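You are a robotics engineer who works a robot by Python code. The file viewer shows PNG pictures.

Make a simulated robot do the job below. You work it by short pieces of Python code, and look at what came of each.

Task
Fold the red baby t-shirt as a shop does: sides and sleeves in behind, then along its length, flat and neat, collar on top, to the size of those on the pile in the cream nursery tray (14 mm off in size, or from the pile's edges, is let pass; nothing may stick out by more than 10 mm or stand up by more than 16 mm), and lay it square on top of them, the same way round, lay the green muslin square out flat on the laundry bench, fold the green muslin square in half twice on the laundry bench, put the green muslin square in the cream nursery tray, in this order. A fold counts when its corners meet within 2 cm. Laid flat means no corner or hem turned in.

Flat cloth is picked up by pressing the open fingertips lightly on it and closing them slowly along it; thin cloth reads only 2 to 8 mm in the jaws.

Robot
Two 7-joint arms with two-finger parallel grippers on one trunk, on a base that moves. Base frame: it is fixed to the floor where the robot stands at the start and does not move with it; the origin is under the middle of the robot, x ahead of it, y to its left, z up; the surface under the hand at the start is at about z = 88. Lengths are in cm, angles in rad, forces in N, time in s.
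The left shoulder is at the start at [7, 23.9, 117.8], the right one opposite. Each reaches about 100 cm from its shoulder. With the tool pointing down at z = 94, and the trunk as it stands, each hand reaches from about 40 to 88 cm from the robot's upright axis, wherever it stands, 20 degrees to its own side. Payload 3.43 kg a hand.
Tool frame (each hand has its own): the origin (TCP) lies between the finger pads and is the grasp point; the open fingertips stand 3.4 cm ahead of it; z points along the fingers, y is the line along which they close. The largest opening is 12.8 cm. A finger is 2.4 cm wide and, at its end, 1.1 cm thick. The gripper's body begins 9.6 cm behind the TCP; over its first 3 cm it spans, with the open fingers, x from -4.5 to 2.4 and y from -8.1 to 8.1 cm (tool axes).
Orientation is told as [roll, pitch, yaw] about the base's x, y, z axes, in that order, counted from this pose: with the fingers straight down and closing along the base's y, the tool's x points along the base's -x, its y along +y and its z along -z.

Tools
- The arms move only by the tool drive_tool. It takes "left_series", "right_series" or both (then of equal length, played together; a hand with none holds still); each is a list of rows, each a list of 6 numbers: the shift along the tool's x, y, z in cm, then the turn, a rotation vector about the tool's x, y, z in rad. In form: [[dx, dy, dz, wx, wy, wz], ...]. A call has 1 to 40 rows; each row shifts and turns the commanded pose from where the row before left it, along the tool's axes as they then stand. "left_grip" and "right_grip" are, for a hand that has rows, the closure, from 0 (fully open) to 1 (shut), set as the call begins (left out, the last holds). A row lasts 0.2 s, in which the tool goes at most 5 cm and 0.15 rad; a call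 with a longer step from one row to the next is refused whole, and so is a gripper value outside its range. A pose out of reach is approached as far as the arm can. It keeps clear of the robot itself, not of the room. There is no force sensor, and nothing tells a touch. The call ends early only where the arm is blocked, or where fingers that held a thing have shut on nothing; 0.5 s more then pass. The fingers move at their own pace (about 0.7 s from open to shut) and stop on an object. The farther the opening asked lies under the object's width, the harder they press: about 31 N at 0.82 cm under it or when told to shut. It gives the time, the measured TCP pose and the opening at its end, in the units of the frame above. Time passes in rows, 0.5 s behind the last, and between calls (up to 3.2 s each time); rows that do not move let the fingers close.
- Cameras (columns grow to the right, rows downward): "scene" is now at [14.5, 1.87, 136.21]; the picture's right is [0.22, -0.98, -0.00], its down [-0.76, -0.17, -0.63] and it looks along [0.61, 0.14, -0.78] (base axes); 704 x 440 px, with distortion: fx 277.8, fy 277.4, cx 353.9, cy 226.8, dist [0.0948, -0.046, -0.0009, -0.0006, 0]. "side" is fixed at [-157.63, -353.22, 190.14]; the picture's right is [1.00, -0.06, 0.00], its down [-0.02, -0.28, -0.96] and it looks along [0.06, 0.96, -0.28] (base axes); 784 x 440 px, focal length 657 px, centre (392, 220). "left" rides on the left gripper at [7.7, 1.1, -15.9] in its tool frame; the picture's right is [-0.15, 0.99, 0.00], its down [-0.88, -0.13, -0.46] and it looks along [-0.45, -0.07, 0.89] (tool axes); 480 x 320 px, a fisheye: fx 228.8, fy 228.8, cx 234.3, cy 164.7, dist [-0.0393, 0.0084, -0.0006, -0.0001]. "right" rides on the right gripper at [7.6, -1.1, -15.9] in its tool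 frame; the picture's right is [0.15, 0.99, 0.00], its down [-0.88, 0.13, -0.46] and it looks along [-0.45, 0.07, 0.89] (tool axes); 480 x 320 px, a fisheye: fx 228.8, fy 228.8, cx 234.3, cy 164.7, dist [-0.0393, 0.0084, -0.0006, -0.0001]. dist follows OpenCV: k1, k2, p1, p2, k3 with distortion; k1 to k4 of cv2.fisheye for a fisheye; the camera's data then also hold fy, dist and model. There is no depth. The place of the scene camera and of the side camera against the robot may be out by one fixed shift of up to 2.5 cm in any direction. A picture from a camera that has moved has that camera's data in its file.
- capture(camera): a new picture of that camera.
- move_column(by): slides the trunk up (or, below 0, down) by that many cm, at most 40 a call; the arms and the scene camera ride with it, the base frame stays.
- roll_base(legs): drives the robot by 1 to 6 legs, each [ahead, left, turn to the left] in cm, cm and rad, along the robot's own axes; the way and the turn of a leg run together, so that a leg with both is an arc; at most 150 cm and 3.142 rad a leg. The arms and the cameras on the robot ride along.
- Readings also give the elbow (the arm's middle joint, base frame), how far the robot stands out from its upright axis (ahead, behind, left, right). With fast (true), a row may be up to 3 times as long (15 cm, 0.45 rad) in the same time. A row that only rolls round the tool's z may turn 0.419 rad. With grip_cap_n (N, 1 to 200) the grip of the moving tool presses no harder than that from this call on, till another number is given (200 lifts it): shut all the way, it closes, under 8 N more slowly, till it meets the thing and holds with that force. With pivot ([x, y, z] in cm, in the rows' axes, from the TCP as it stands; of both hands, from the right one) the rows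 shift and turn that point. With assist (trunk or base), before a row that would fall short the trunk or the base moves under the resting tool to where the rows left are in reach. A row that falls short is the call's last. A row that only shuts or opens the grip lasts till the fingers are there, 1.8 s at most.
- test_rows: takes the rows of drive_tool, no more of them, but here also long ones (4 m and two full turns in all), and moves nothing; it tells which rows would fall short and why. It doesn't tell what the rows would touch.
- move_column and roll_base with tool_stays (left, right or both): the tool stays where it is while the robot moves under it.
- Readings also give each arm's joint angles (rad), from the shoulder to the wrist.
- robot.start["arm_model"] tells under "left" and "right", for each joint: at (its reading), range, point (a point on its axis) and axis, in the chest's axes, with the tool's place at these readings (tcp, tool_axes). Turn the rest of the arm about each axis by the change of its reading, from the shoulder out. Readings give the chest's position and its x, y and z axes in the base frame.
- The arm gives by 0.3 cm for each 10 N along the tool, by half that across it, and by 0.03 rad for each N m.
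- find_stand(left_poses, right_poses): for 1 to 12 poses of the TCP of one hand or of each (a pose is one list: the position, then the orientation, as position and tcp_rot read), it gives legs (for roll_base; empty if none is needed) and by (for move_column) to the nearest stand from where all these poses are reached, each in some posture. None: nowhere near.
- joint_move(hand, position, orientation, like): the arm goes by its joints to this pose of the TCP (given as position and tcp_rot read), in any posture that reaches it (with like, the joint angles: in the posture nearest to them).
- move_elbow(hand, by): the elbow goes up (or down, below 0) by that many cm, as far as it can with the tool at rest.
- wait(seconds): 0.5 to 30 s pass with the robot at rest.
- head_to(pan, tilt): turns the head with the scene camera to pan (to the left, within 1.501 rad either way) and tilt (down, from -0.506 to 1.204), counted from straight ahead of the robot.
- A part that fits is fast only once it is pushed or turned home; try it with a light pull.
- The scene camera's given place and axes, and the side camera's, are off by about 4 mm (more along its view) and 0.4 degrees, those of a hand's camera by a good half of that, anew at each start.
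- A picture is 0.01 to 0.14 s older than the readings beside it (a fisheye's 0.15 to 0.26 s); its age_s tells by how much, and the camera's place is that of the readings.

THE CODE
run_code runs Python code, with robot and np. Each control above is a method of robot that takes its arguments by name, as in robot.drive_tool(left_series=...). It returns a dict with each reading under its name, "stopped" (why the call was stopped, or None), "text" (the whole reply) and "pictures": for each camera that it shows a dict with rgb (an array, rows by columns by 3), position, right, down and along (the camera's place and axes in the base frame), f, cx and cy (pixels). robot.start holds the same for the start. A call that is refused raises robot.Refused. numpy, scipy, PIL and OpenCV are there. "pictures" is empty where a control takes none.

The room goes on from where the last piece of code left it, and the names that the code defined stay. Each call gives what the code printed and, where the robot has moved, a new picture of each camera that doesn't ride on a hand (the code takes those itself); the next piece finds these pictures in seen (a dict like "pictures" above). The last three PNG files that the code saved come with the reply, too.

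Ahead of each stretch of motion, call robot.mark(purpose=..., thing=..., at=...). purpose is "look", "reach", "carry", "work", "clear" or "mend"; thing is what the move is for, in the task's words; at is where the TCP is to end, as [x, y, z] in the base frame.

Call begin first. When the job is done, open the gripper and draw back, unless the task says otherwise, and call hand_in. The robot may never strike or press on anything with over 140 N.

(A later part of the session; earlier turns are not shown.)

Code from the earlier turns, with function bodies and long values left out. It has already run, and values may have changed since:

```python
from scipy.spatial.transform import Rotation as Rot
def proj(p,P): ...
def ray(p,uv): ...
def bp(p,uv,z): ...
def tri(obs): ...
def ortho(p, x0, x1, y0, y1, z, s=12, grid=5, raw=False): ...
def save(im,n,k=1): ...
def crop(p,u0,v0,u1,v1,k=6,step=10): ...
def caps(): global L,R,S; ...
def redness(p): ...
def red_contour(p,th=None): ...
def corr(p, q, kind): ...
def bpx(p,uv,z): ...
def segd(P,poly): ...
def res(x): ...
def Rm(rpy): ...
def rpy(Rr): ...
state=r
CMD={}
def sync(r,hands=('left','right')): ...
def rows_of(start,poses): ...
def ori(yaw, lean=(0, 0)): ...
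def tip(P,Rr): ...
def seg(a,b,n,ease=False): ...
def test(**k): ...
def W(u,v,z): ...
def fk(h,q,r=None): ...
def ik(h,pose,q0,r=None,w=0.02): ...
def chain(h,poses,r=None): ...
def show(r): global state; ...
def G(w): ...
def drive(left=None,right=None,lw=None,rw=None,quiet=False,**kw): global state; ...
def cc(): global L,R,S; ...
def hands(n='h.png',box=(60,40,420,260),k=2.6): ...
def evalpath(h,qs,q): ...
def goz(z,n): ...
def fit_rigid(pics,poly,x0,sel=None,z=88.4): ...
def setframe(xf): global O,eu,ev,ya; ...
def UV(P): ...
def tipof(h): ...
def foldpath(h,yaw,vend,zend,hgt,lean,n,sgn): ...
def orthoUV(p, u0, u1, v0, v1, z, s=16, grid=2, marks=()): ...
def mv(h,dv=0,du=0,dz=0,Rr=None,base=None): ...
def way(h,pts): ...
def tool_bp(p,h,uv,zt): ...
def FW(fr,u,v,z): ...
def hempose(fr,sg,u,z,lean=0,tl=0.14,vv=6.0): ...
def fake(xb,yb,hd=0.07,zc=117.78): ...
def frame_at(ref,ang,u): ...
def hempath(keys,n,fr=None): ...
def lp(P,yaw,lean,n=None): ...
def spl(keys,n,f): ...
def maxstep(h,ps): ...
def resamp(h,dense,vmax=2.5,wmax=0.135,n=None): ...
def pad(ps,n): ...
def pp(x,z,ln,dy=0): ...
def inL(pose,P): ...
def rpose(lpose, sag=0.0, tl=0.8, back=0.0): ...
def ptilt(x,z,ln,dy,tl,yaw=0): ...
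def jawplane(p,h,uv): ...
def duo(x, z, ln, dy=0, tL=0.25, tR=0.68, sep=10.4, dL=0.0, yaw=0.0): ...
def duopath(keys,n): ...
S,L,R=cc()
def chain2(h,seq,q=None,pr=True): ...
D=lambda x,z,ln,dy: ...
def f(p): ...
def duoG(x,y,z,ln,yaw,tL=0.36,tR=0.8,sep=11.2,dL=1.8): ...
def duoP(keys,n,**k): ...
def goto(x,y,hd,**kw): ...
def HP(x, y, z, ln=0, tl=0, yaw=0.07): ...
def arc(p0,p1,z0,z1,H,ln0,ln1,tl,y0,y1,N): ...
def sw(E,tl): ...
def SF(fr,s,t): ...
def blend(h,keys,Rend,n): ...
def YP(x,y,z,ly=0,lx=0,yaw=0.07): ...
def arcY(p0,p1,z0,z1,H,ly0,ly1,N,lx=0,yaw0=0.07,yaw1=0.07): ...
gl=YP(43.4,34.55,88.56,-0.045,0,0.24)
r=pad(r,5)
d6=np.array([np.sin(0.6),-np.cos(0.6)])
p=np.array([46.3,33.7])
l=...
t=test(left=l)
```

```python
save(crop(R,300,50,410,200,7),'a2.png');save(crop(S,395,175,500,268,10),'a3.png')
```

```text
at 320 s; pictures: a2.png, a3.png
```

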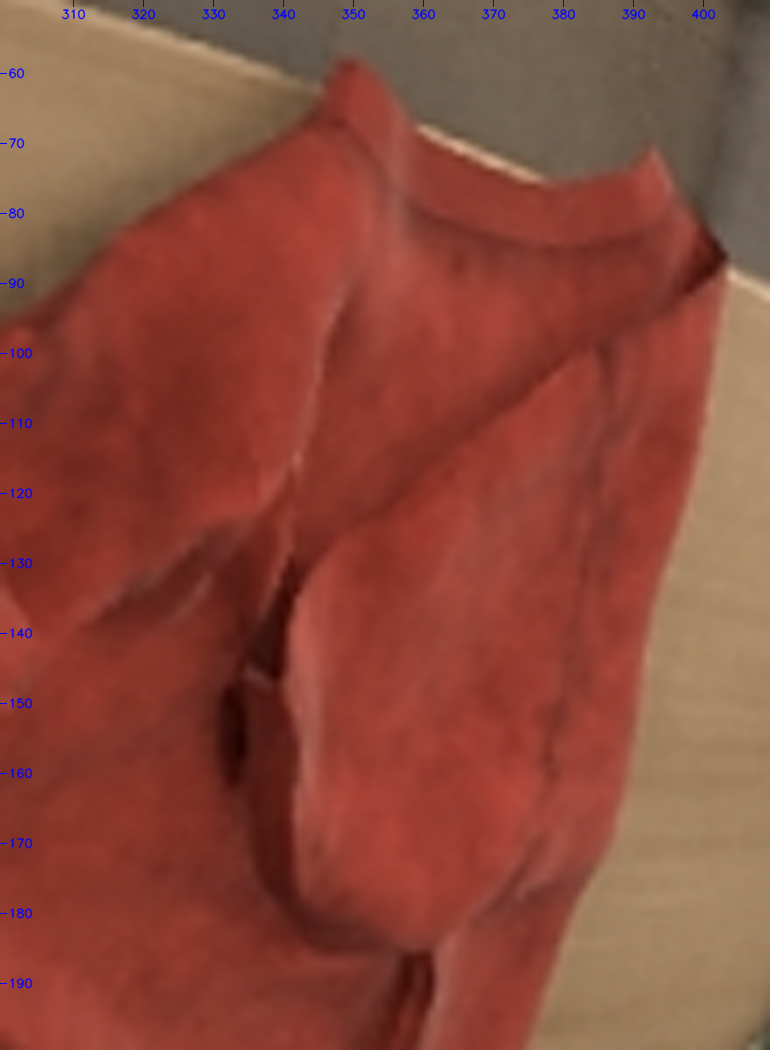

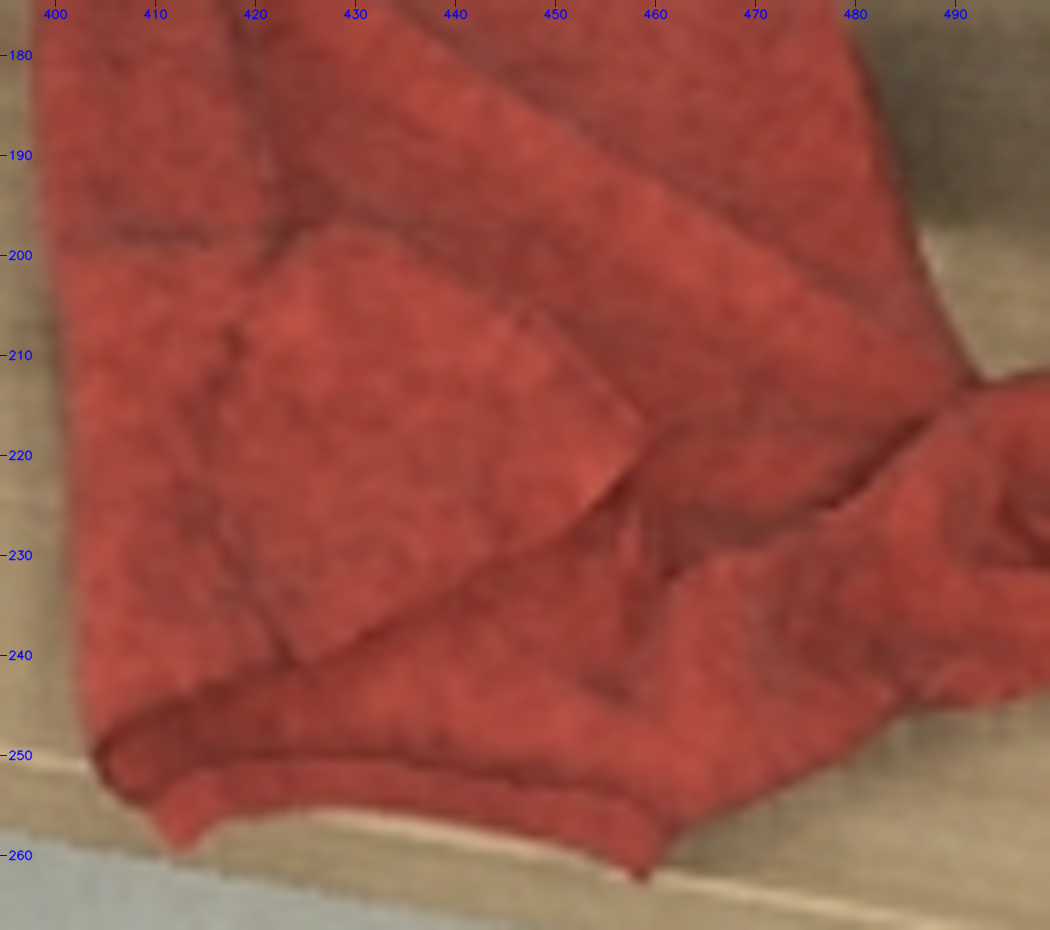

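```python
n19=np.array([-np.sin(0.19),np.cos(0.19)]);p=np.array([43.4,35.2])
l=spl([[67,30,94.5,0.05,0.12,0.19],[57,33,95.5,0.03,0.06,0.22],[46.5,35,93.5,0,0.01,0.25],[*p,90.3,0,0,0.26]],8,lambda q:YP(*q))
l+=seg(l[-1],YP(*p,88.64,0,0,0.26),2);l+=[l[-1]]
l+=seg(l[-1],YP(*(p+1.9*n19),88.64,0,0,0.18),3);l+=[l[-1]]
l+=seg(l[-1],YP(*(p+1.9*n19),91,0,0,0.18),1)
l+=spl([[*(p+1.9*n19),91,0,0,0.18],[50,36,95.5,0.02,0.03,0.18],[61,31.5,96,0.05,0.1,0.19],[67.6,28.6,93.5,0.05,0.16,0.19]],8,lambda q:YP(*q))
t=test(left=l)
if 'every row' in t['text']:
    drive(left=l)
cc();hands('h.png',(60,0,420,240),2.2)
save(np.hstack([ortho(p_,30,76,14,52,88.6,14) for p_ in (S,L,R)]),'o.png')
```

```text
every row is in reach
t 324.9 stop=None
 left tip [67.61 28.89 93.45] err [ 0.03  0.3  -0.04] rerr 0.008 w 1.60 q [ 1.66 -0.2  -1.7   0.7  -1.51  1.41 -2.11] elb [37.6, 52.1, 121.0]
 right tip [47.76 18.73 89.63] err [-0.03  0.14  0.13] rerr 0.006 w 0.21 q [ 1.81  0.88 -1.95  1.96  1.77 -1.13  1.01] elb [30.7, -15.6, 123.8]
at 325 s; pictures: scene, side, h.png, o.png
```

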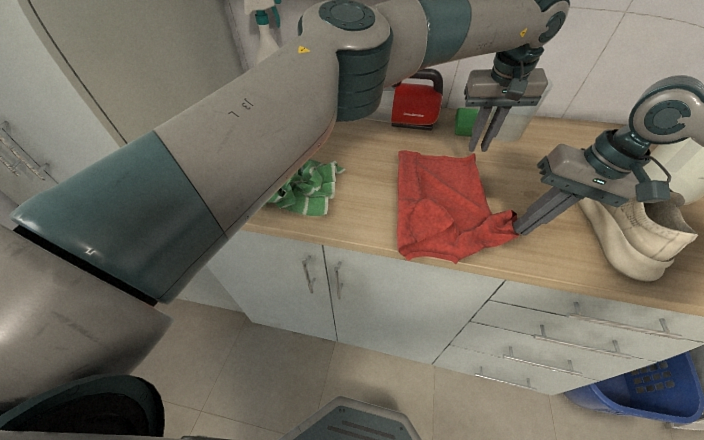

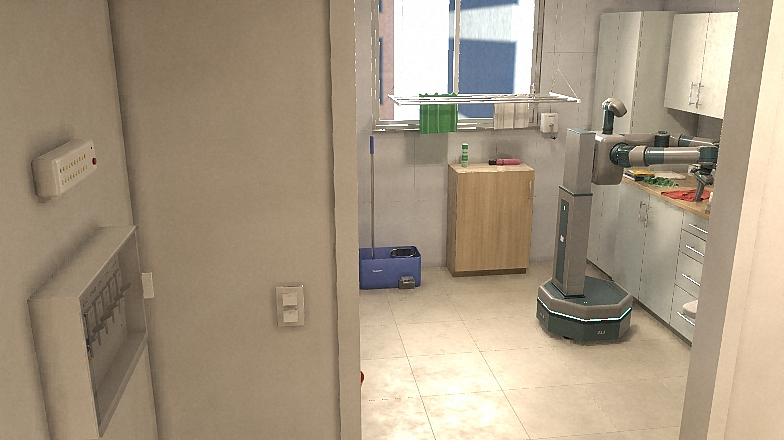

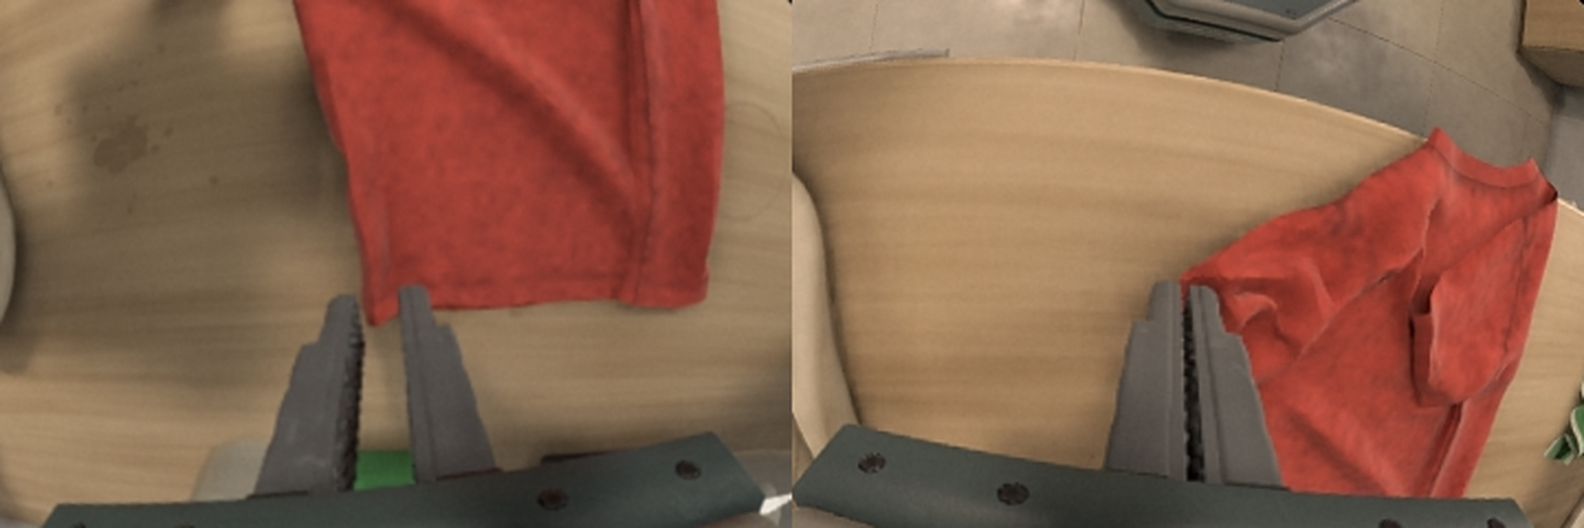

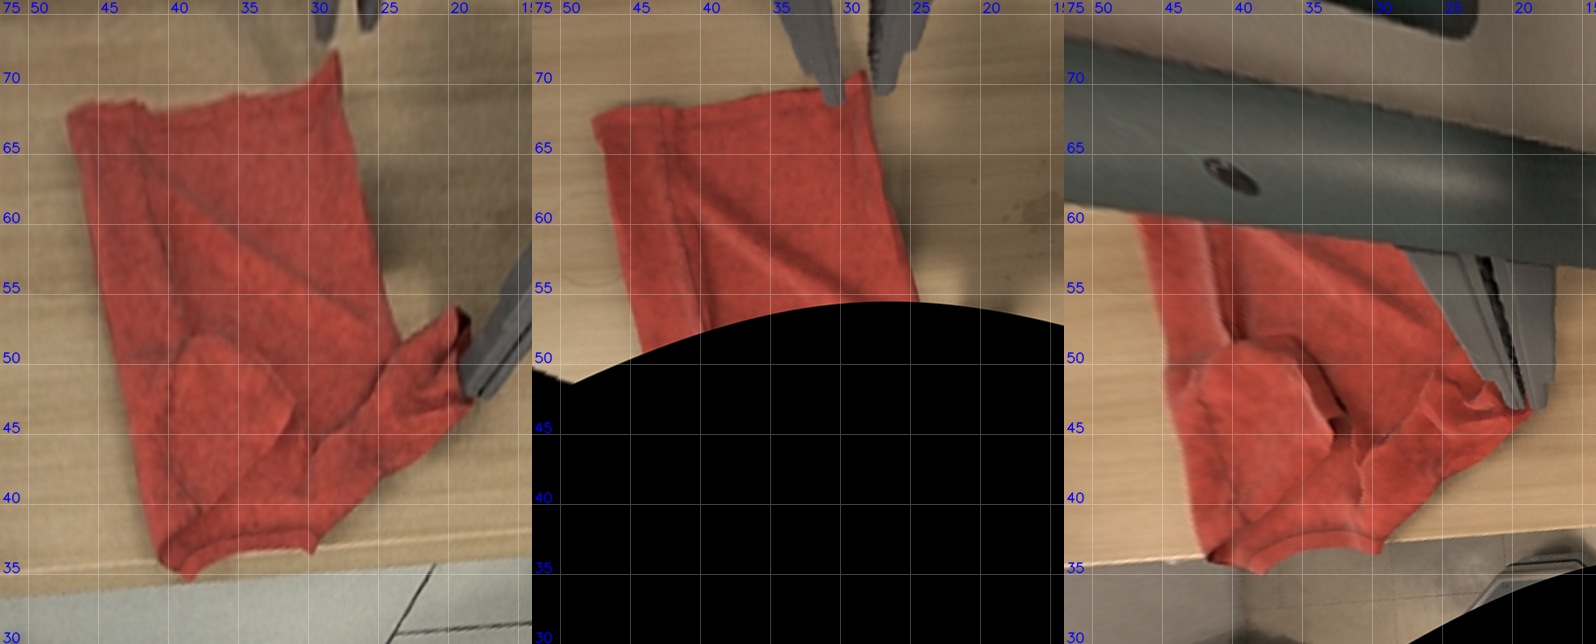

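```python
gl=YP(68.7,28.2,88.5,0.0,0.17,0.22)
l=way('left',[(YP(68.7,28.2,90.8,0.0,0.17,0.22),2),(gl,2)])
t=test(left=l)
if 'every row' in t['text']:
    robot.mark(purpose='mend',thing='red baby t-shirt',at=[float(v) for v in gl[0]])
    drive(left=l,lw=3.4)
    drive(left=[gl]*9,lw=0,grip_cap_n=7)
cc();hands('h.png',(60,0,420,240),2.2)
save(np.hstack([ortho(p_,30,76,14,52,88.6,14) for p_ in (S,L,R)]),'o.png')
```

```text
every row is in reach
t 326.9 stop=None
 left tip [68.79 28.43 88.48] err [ 0.08  0.24 -0.02] rerr 0.005 w 3.40 q [ 1.58 -0.32 -1.75  0.49 -1.55  1.39 -2.18] elb [36.5, 47.6, 117.6]
 right tip [47.76 18.69 89.61] err [-0.03  0.1   0.11] rerr 0.005 w 0.21 q [ 1.81  0.88 -1.95  1.96  1.77 -1.13  1.01] elb [30.7, -15.6, 123.8]
t 330.7 stop=None
 left tip [68.77 28.42 88.52] err [0.07 0.22 0.02] rerr 0.004 w 0.34 q [ 1.58 -0.32 -1.75  0.48 -1.55  1.39 -2.18] elb [36.4, 47.3, 117.6]
 right tip [47.76 18.7  89.62] err [-0.03  0.11  0.12] rerr 0.006 w 0.21 q [ 1.81  0.88 -1.95  1.96  1.77 -1.13  1.01] elb [30.7, -15.6, 123.8]
at 331 s; pictures: scene, side, h.png, o.png
```

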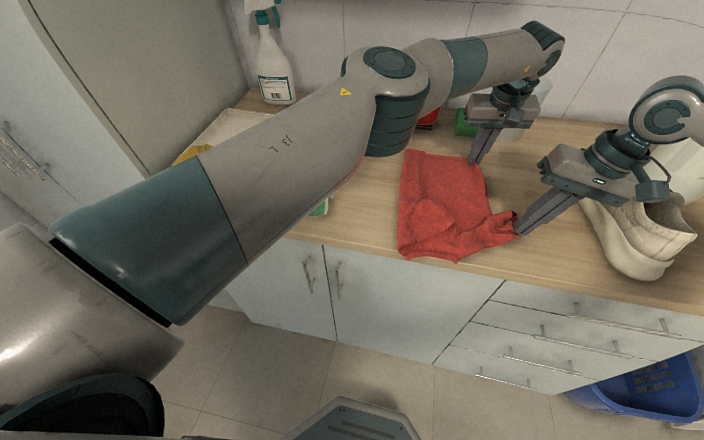

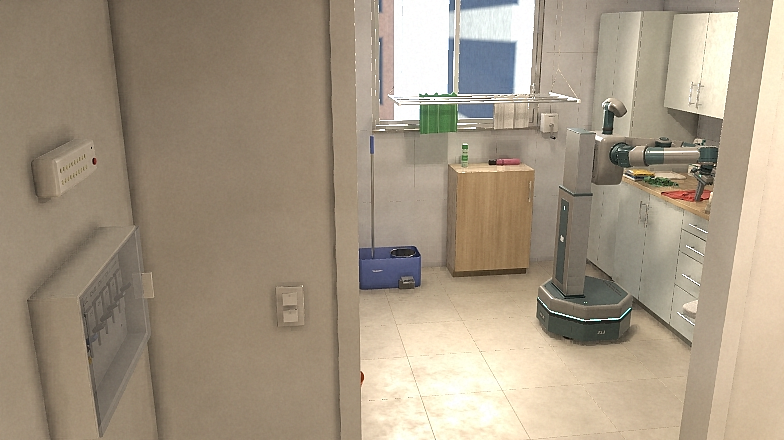

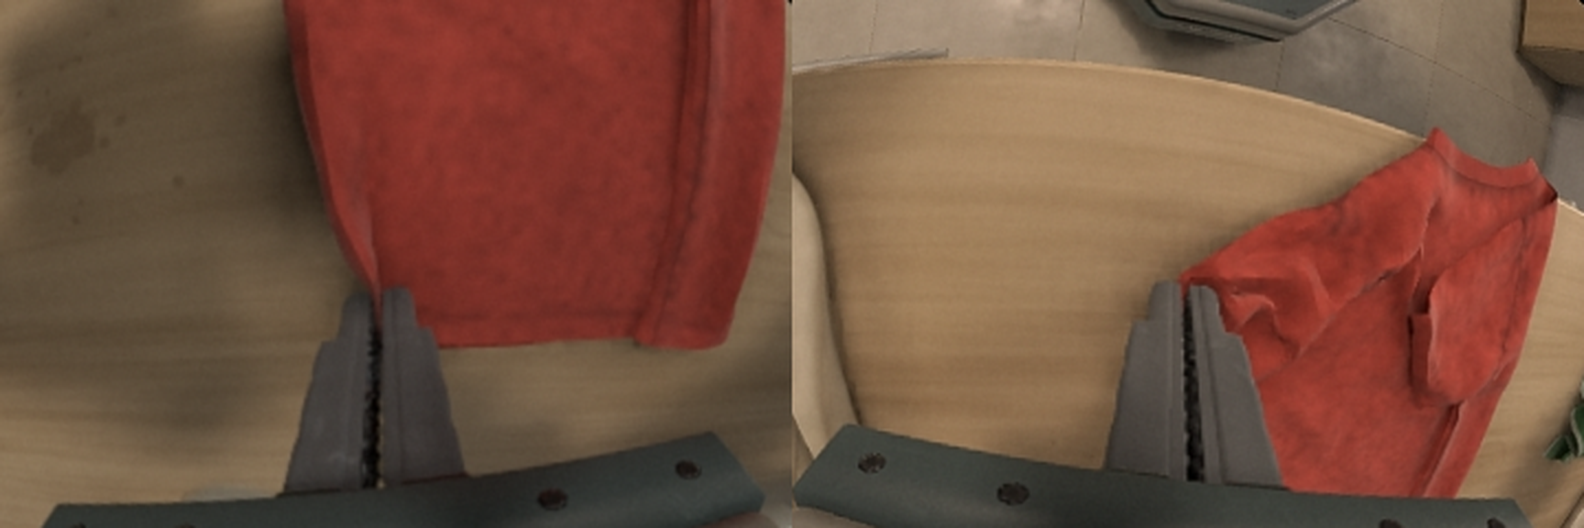

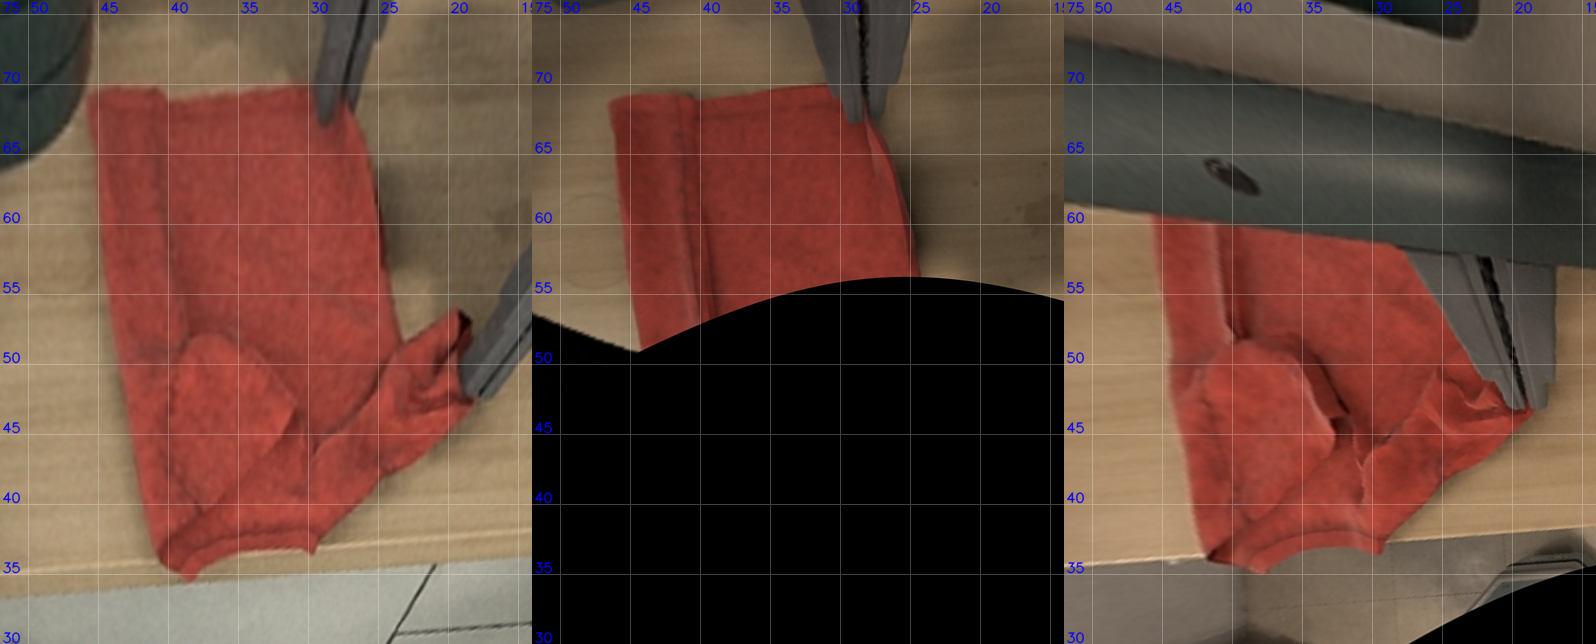

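```python
l=arcY((68.7,28.2),(67.95,33.4),88.5,89.7,2.2,0.0,0.65,12,0.15,0.22,0.15)
r=arcY((47.8,18.6),(46.1,35.8),89.5,90.2,6.6,-0.24,0.1,12,0,0.07,0.17)
t=test(left=l,right=r)
if 'every row' in t['text']:
    robot.mark(purpose='mend',thing='red baby t-shirt',at=[float(v) for v in r[-1][0]])
    drive(left=l,right=r,lw=0,rw=0,grip_cap_n=12)
cc();hands('h.png',(60,0,420,240),2.2)
save(np.hstack([ortho(p_,30,76,18,52,88.7,15) for p_ in (S,L,R)]),'o.png')
```

```text
every row is in reach
t 334.6 stop=None
 left tip [68.   33.63 89.7 ] err [0.06 0.23 0.  ] rerr 0.005 w 0.32 q [ 1.44  0.27 -1.52  1.21 -1.45  0.92 -2.17] elb [36.7, 72.3, 112.7]
 right tip [46.01 36.01 90.29] err [-0.09  0.21  0.09] rerr 0.002 w 0.21 q [ 1.87  0.28 -1.97  1.83  1.75 -1.3   1.37] elb [40.4, 7.1, 128.9]
at 335 s; pictures: scene, side, h.png, o.png
```

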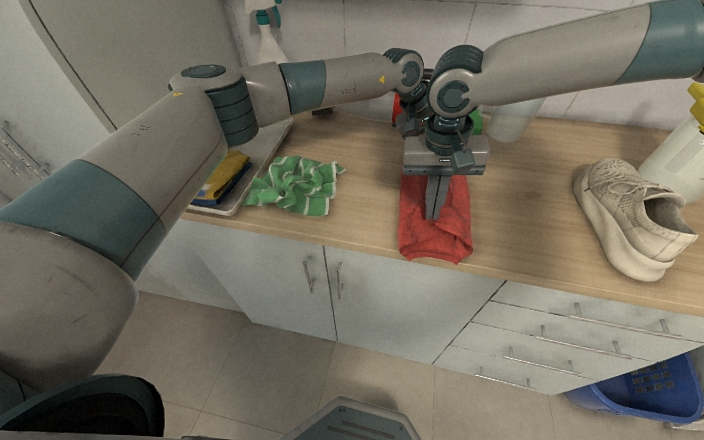

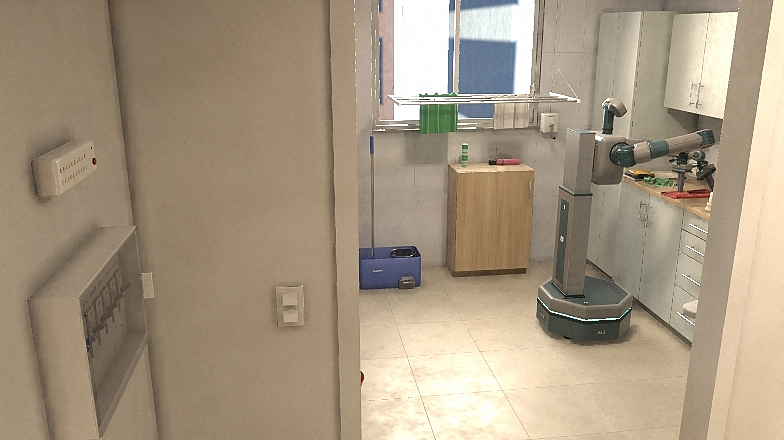

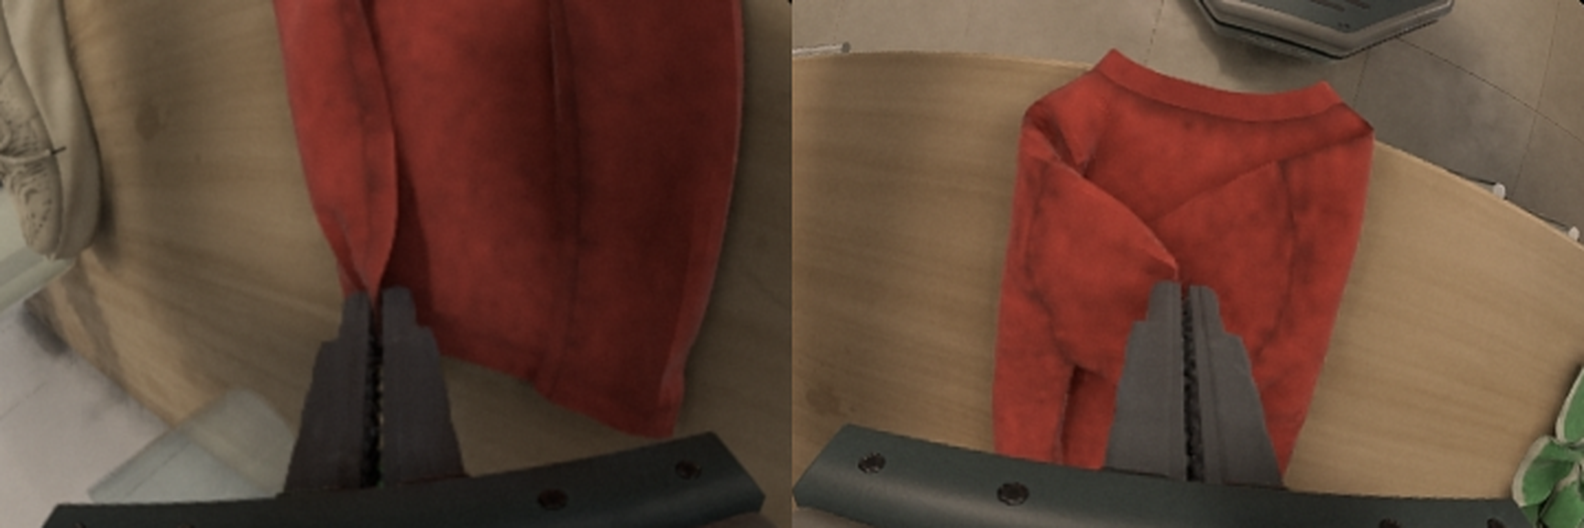

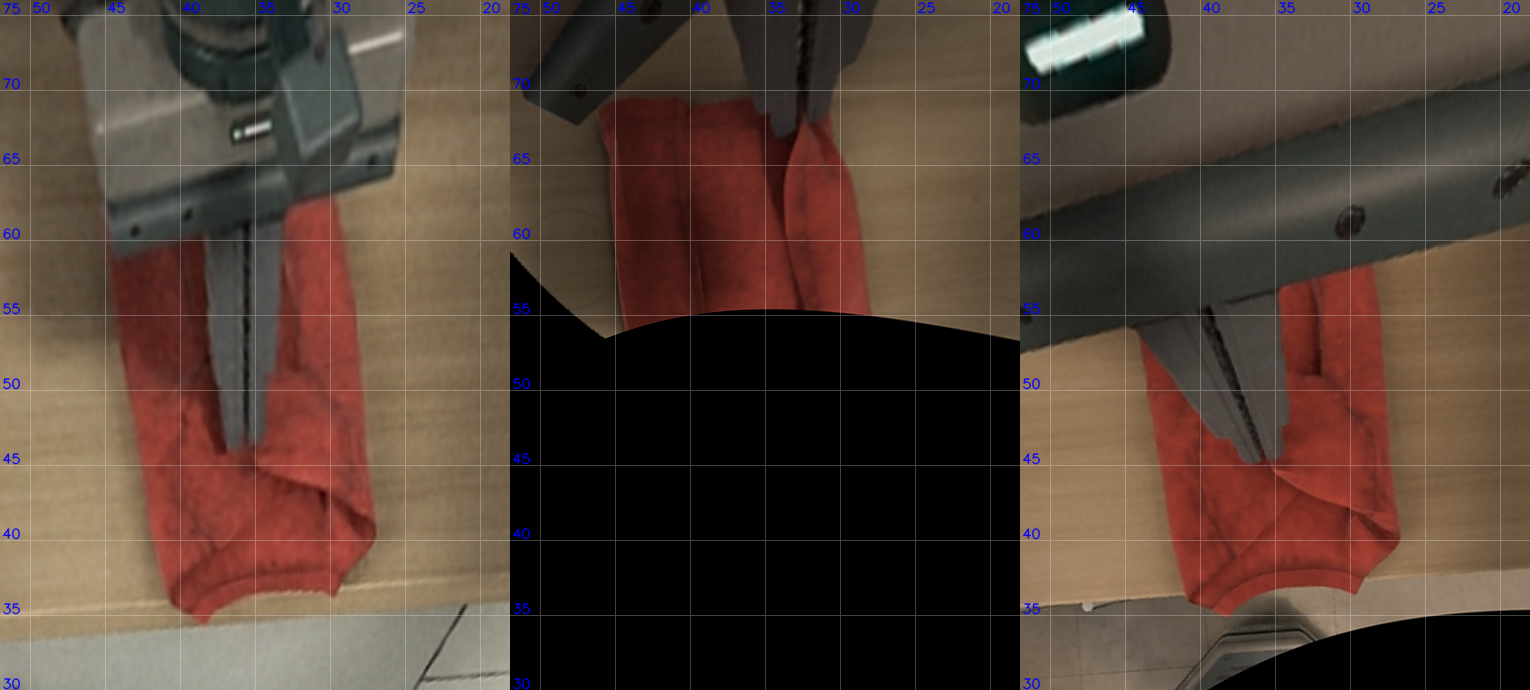

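```python
drive(left=way('left',[(YP(68.1,33.9,89.6,0.7,0.15,0.15),3)]),right=way('right',[(YP(45.2,37.0,89.7,0.2,0,0.3),3)]),quiet=True)
drive(left=[CMD['left']],right=[CMD['right']],lw=2.0,rw=1.8,quiet=True)
l=way('left',[(YP(67.7,36.6,89.6,0.5,0.15,0.15),3),(YP(67.3,38.5,93,0.4,0.14,0.15),2),(YP(67,41,96,0.3,0.12,0.3),2)])
r=way('right',[(YP(45.1,37.6,91.5,0.15,0,0.3),2),(YP(45,36.5,95,0.0,0,0.3),2),(YP(45,35,96.5,-0.1,0,0.3),3)])
t=test(left=l,right=r)
if 'every row' in t['text']:
    drive(left=l,right=r)
cc();hands('h.png',(60,0,420,240),2.2)
save(np.hstack([ortho(p_,30,76,18,52,88.7,15) for p_ in (S,L,R)]),'o.png')
```

```text
every row is in reach
t 339.1 stop=None
 left tip [67.06 41.22 95.94] err [ 0.07  0.23 -0.05] rerr 0.004 w 2.01 q [ 1.66  0.25 -1.63  1.21 -1.48  1.25 -1.95] elb [37.0, 71.6, 121.6]
 right tip [44.89 35.1  96.53] err [-0.13  0.09  0.03] rerr 0.006 w 1.81 q [ 1.9   0.46 -1.84  1.92  1.84 -1.27  1.15] elb [38.4, -0.1, 130.0]
at 339 s; pictures: scene, side, h.png, o.png
```

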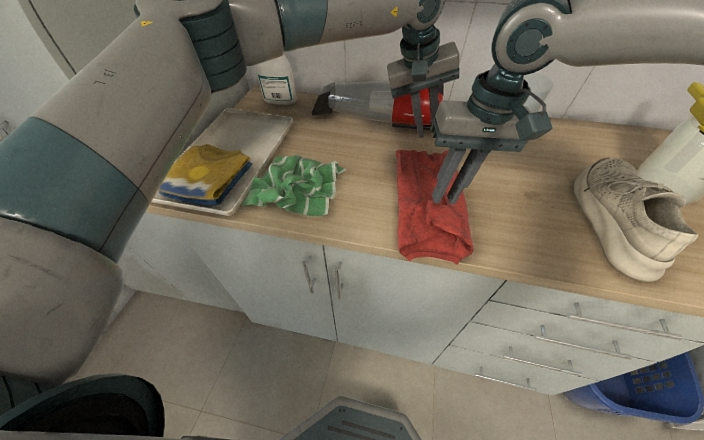

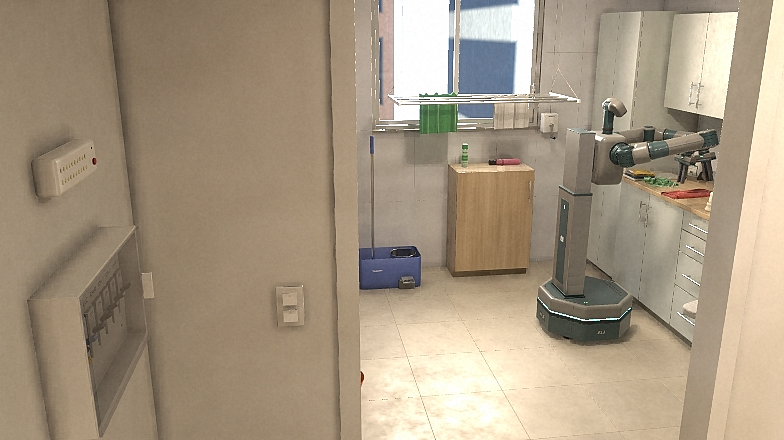

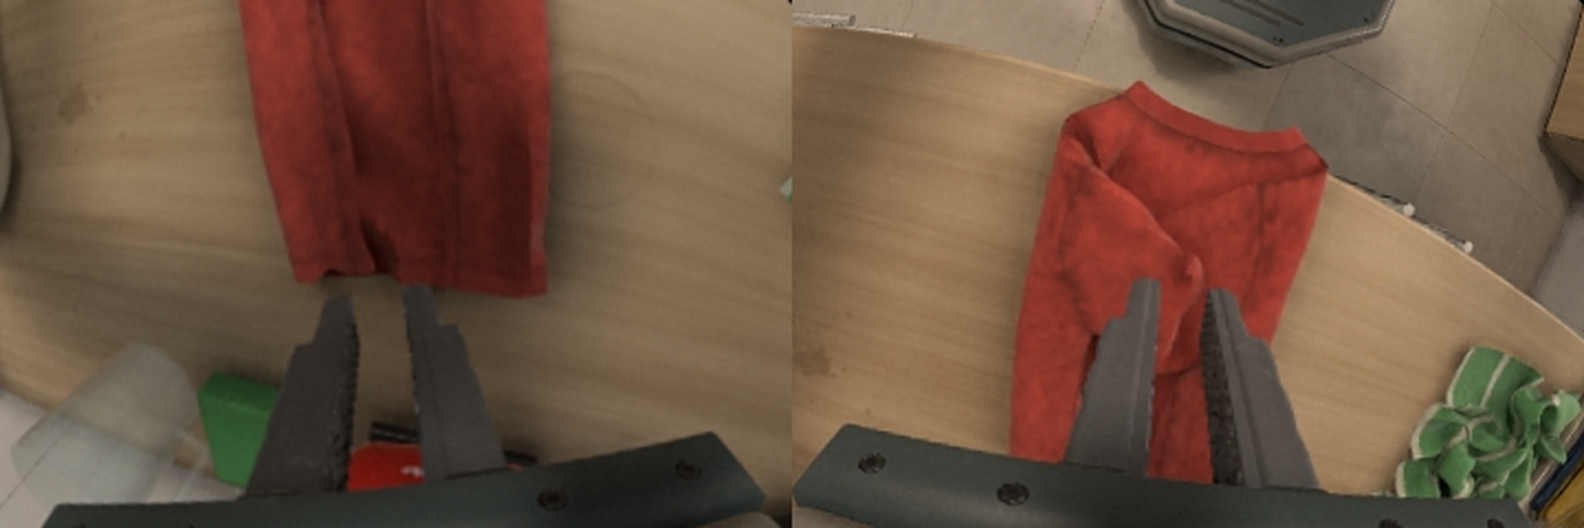

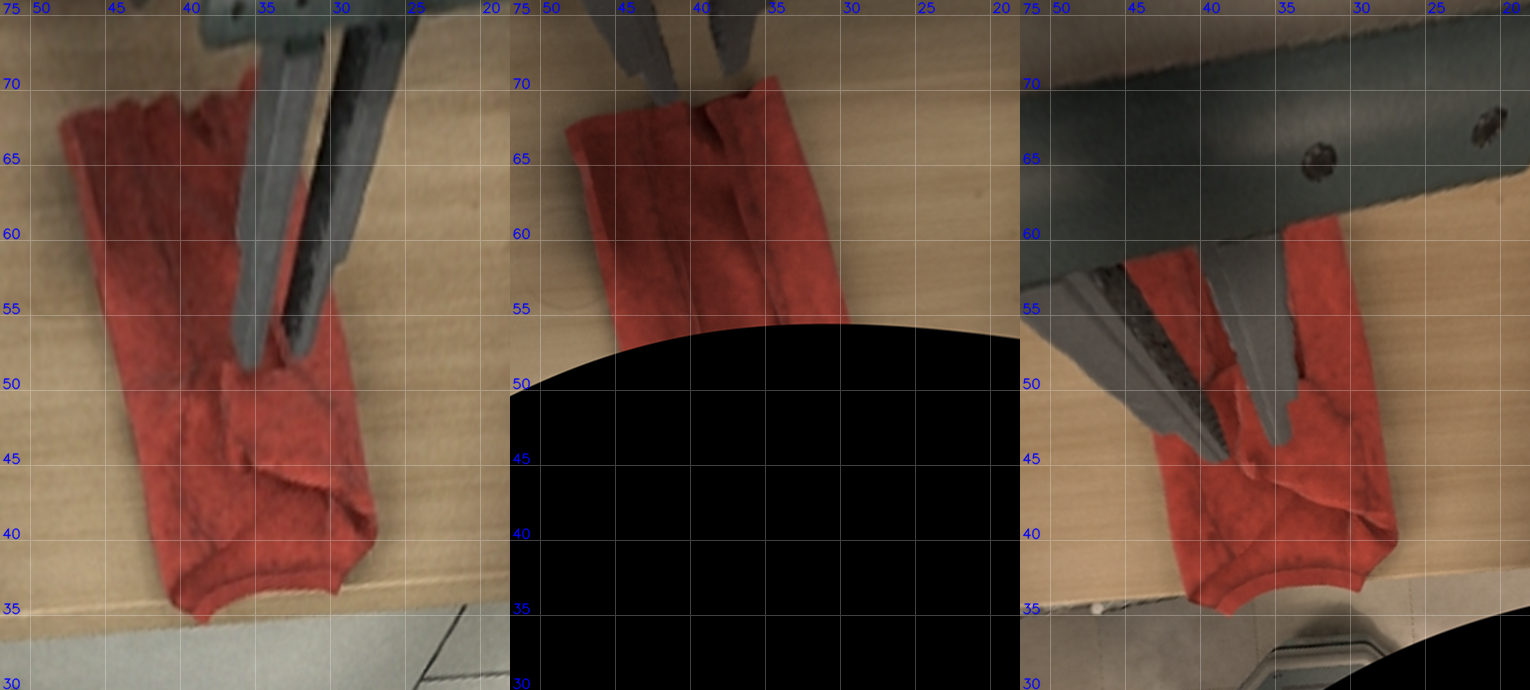

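```python
save(crop(L,160,0,320,145,7),'a1.png');save(crop(R,150,25,320,215,6),'a2.png');save(crop(S,388,140,485,268,8),'a3.png')
```

```text
at 339 s; pictures: a1.png, a2.png, a3.png
```

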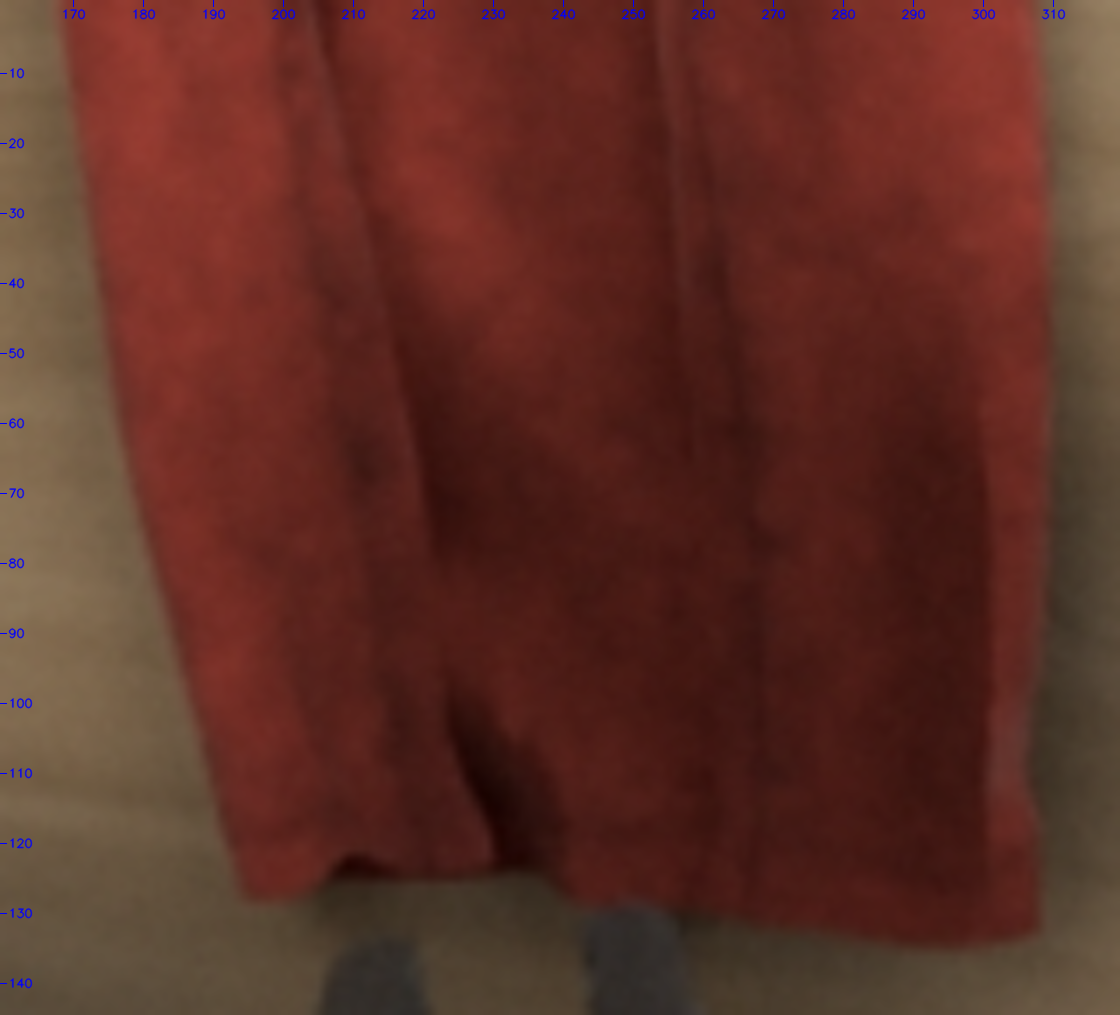

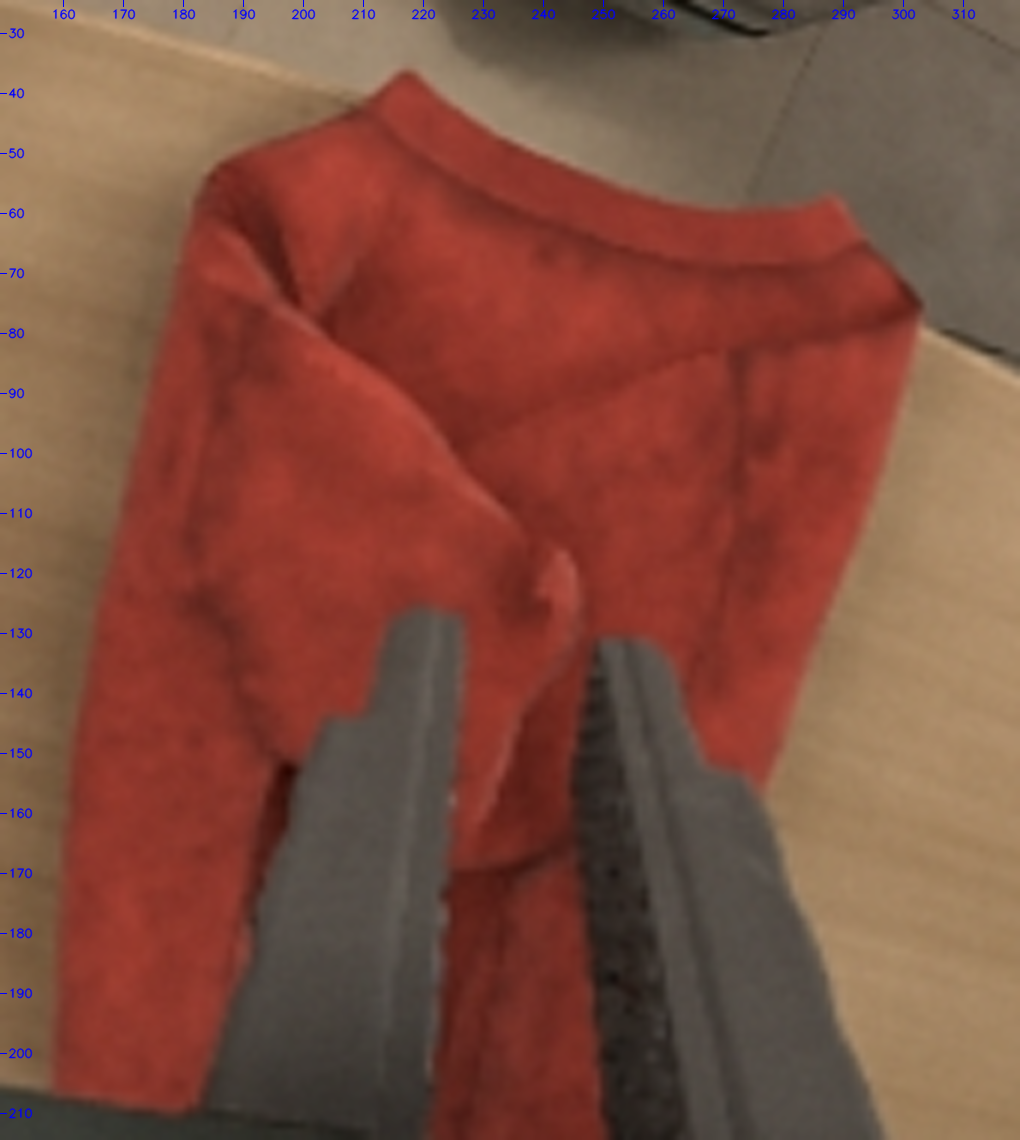

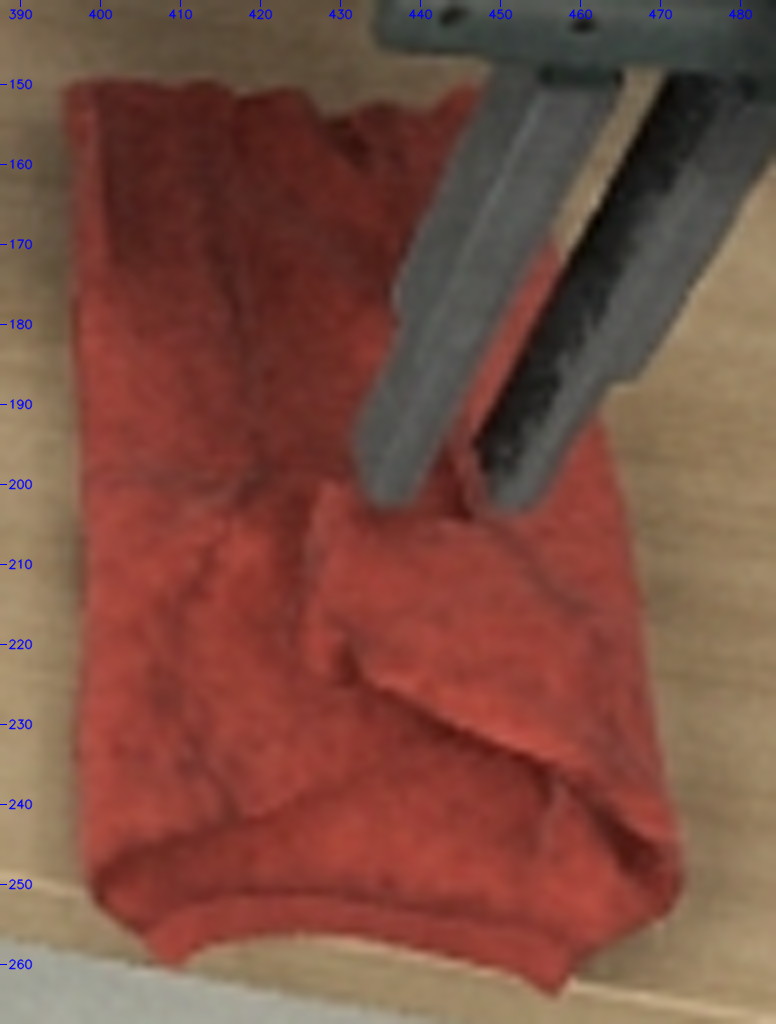

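```python
ps=-0.97;nn=np.array([-np.sin(ps),np.cos(ps)]);c0=np.array([39.5,28.6])+nn*3.25;print(c0,c0+nn*3.25)
g0=YP(*c0,88.62,-0.115,0,ps)
r=blend('right',[[44,33,96,0.35],[42.8,31.2,94.5,0.75],[*c0,91.5,1]],g0[1],10)+seg(YP(*c0,91.5,-0.115,0,ps),g0,3)
t=test(right=r)
if 'every row' in t['text']:
    robot.mark(purpose='mend',thing='red baby t-shirt',at=[float(v) for v in g0[0]])
    drive(right=r,rw=5.4)
cc();save(crop(R,120,40,340,220,5),'a2.png')
save(np.hstack([ortho(p_,32,56,22,46,88.7,24,grid=2) for p_ in (S,L,R)]),'o.png')
```

```text
[42.181 30.437] [44.862 32.274]
every row is in reach
Traceback (most recent call last):
  File "code118", line 7, in <module>
    drive(right=r,rw=5.4)
    ~~~~~^^^^^^^^^^^^^^^^
  File "code11", line 18, in drive
    r=robot.drive_tool(**a,**kw)
Refused: row 4 steps farther than a row can; nothing moved
at 339 s; pictures: scene, side
```

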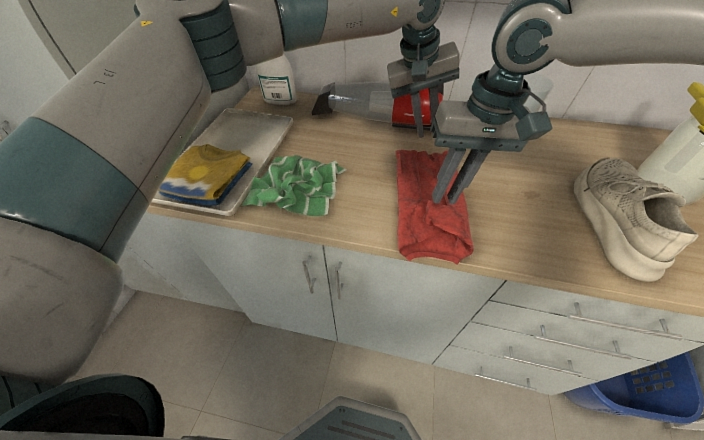

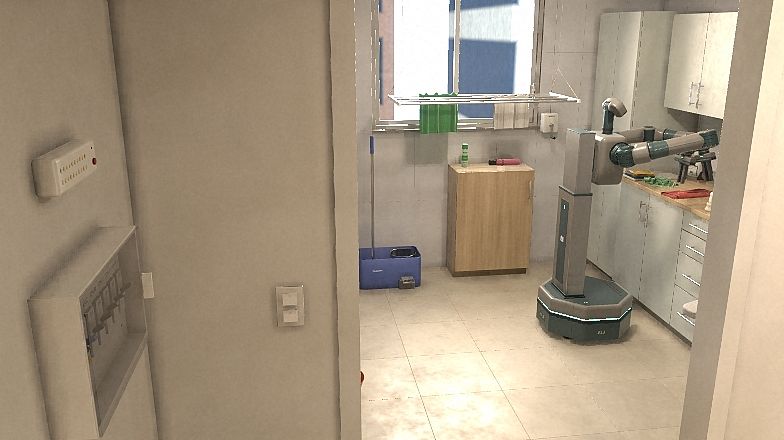

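```python
_drive0=drive
def drive(left=None,right=None,**kw):
    H={h:v for h,v in (('left',left),('right',right)) if v is not None};n=len(next(iter(H.values())));O={h:[] for h in H}
    for i in range(n):
        k=1
        for h,v in H.items():
            a=v[i-1] if i else CMD[h];b=v[i]
            k=max(k,int(np.ceil(np.linalg.norm(b[0]-a[0])/4.95)),int(np.ceil(np.linalg.norm(Rot.from_matrix(a[1].T@b[1]).as_rotvec())/0.149)))
        for h,v in H.items(): O[h]+=seg(v[i-1] if i else CMD[h],v[i],k)
    return _drive0(left=O.get('left'),right=O.get('right'),**kw)
r=resamp('right',blend('right',[[44,33,96,0.35],[42.8,31.2,94.5,0.72],[*c0,91.8,1]],g0[1],40),2.5,0.135)
drive(right=r,rw=5.4)
cc();save(crop(R,120,40,340,220,5),'a2.png')
save(np.hstack([ortho(p_,32,56,22,46,88.7,24,grid=2) for p_ in (S,L,R)]),'o.png')
```

```text
t 341.6 stop=None
 left tip [67.05 41.2  95.96] err [ 0.06  0.2  -0.03] rerr 0.004 w 2.01 q [ 1.66  0.25 -1.63  1.21 -1.48  1.25 -1.95] elb [37.1, 71.6, 121.6]
 right tip [42.08 30.46 91.82] err [-0.11  0.04  0.02] rerr 0.008 w 5.42 q [ 1.96  0.51 -2.03  2.16  1.61 -1.12  2.63] elb [37.0, -2.5, 131.4]
at 342 s; pictures: scene, side, a2.png, o.png
```

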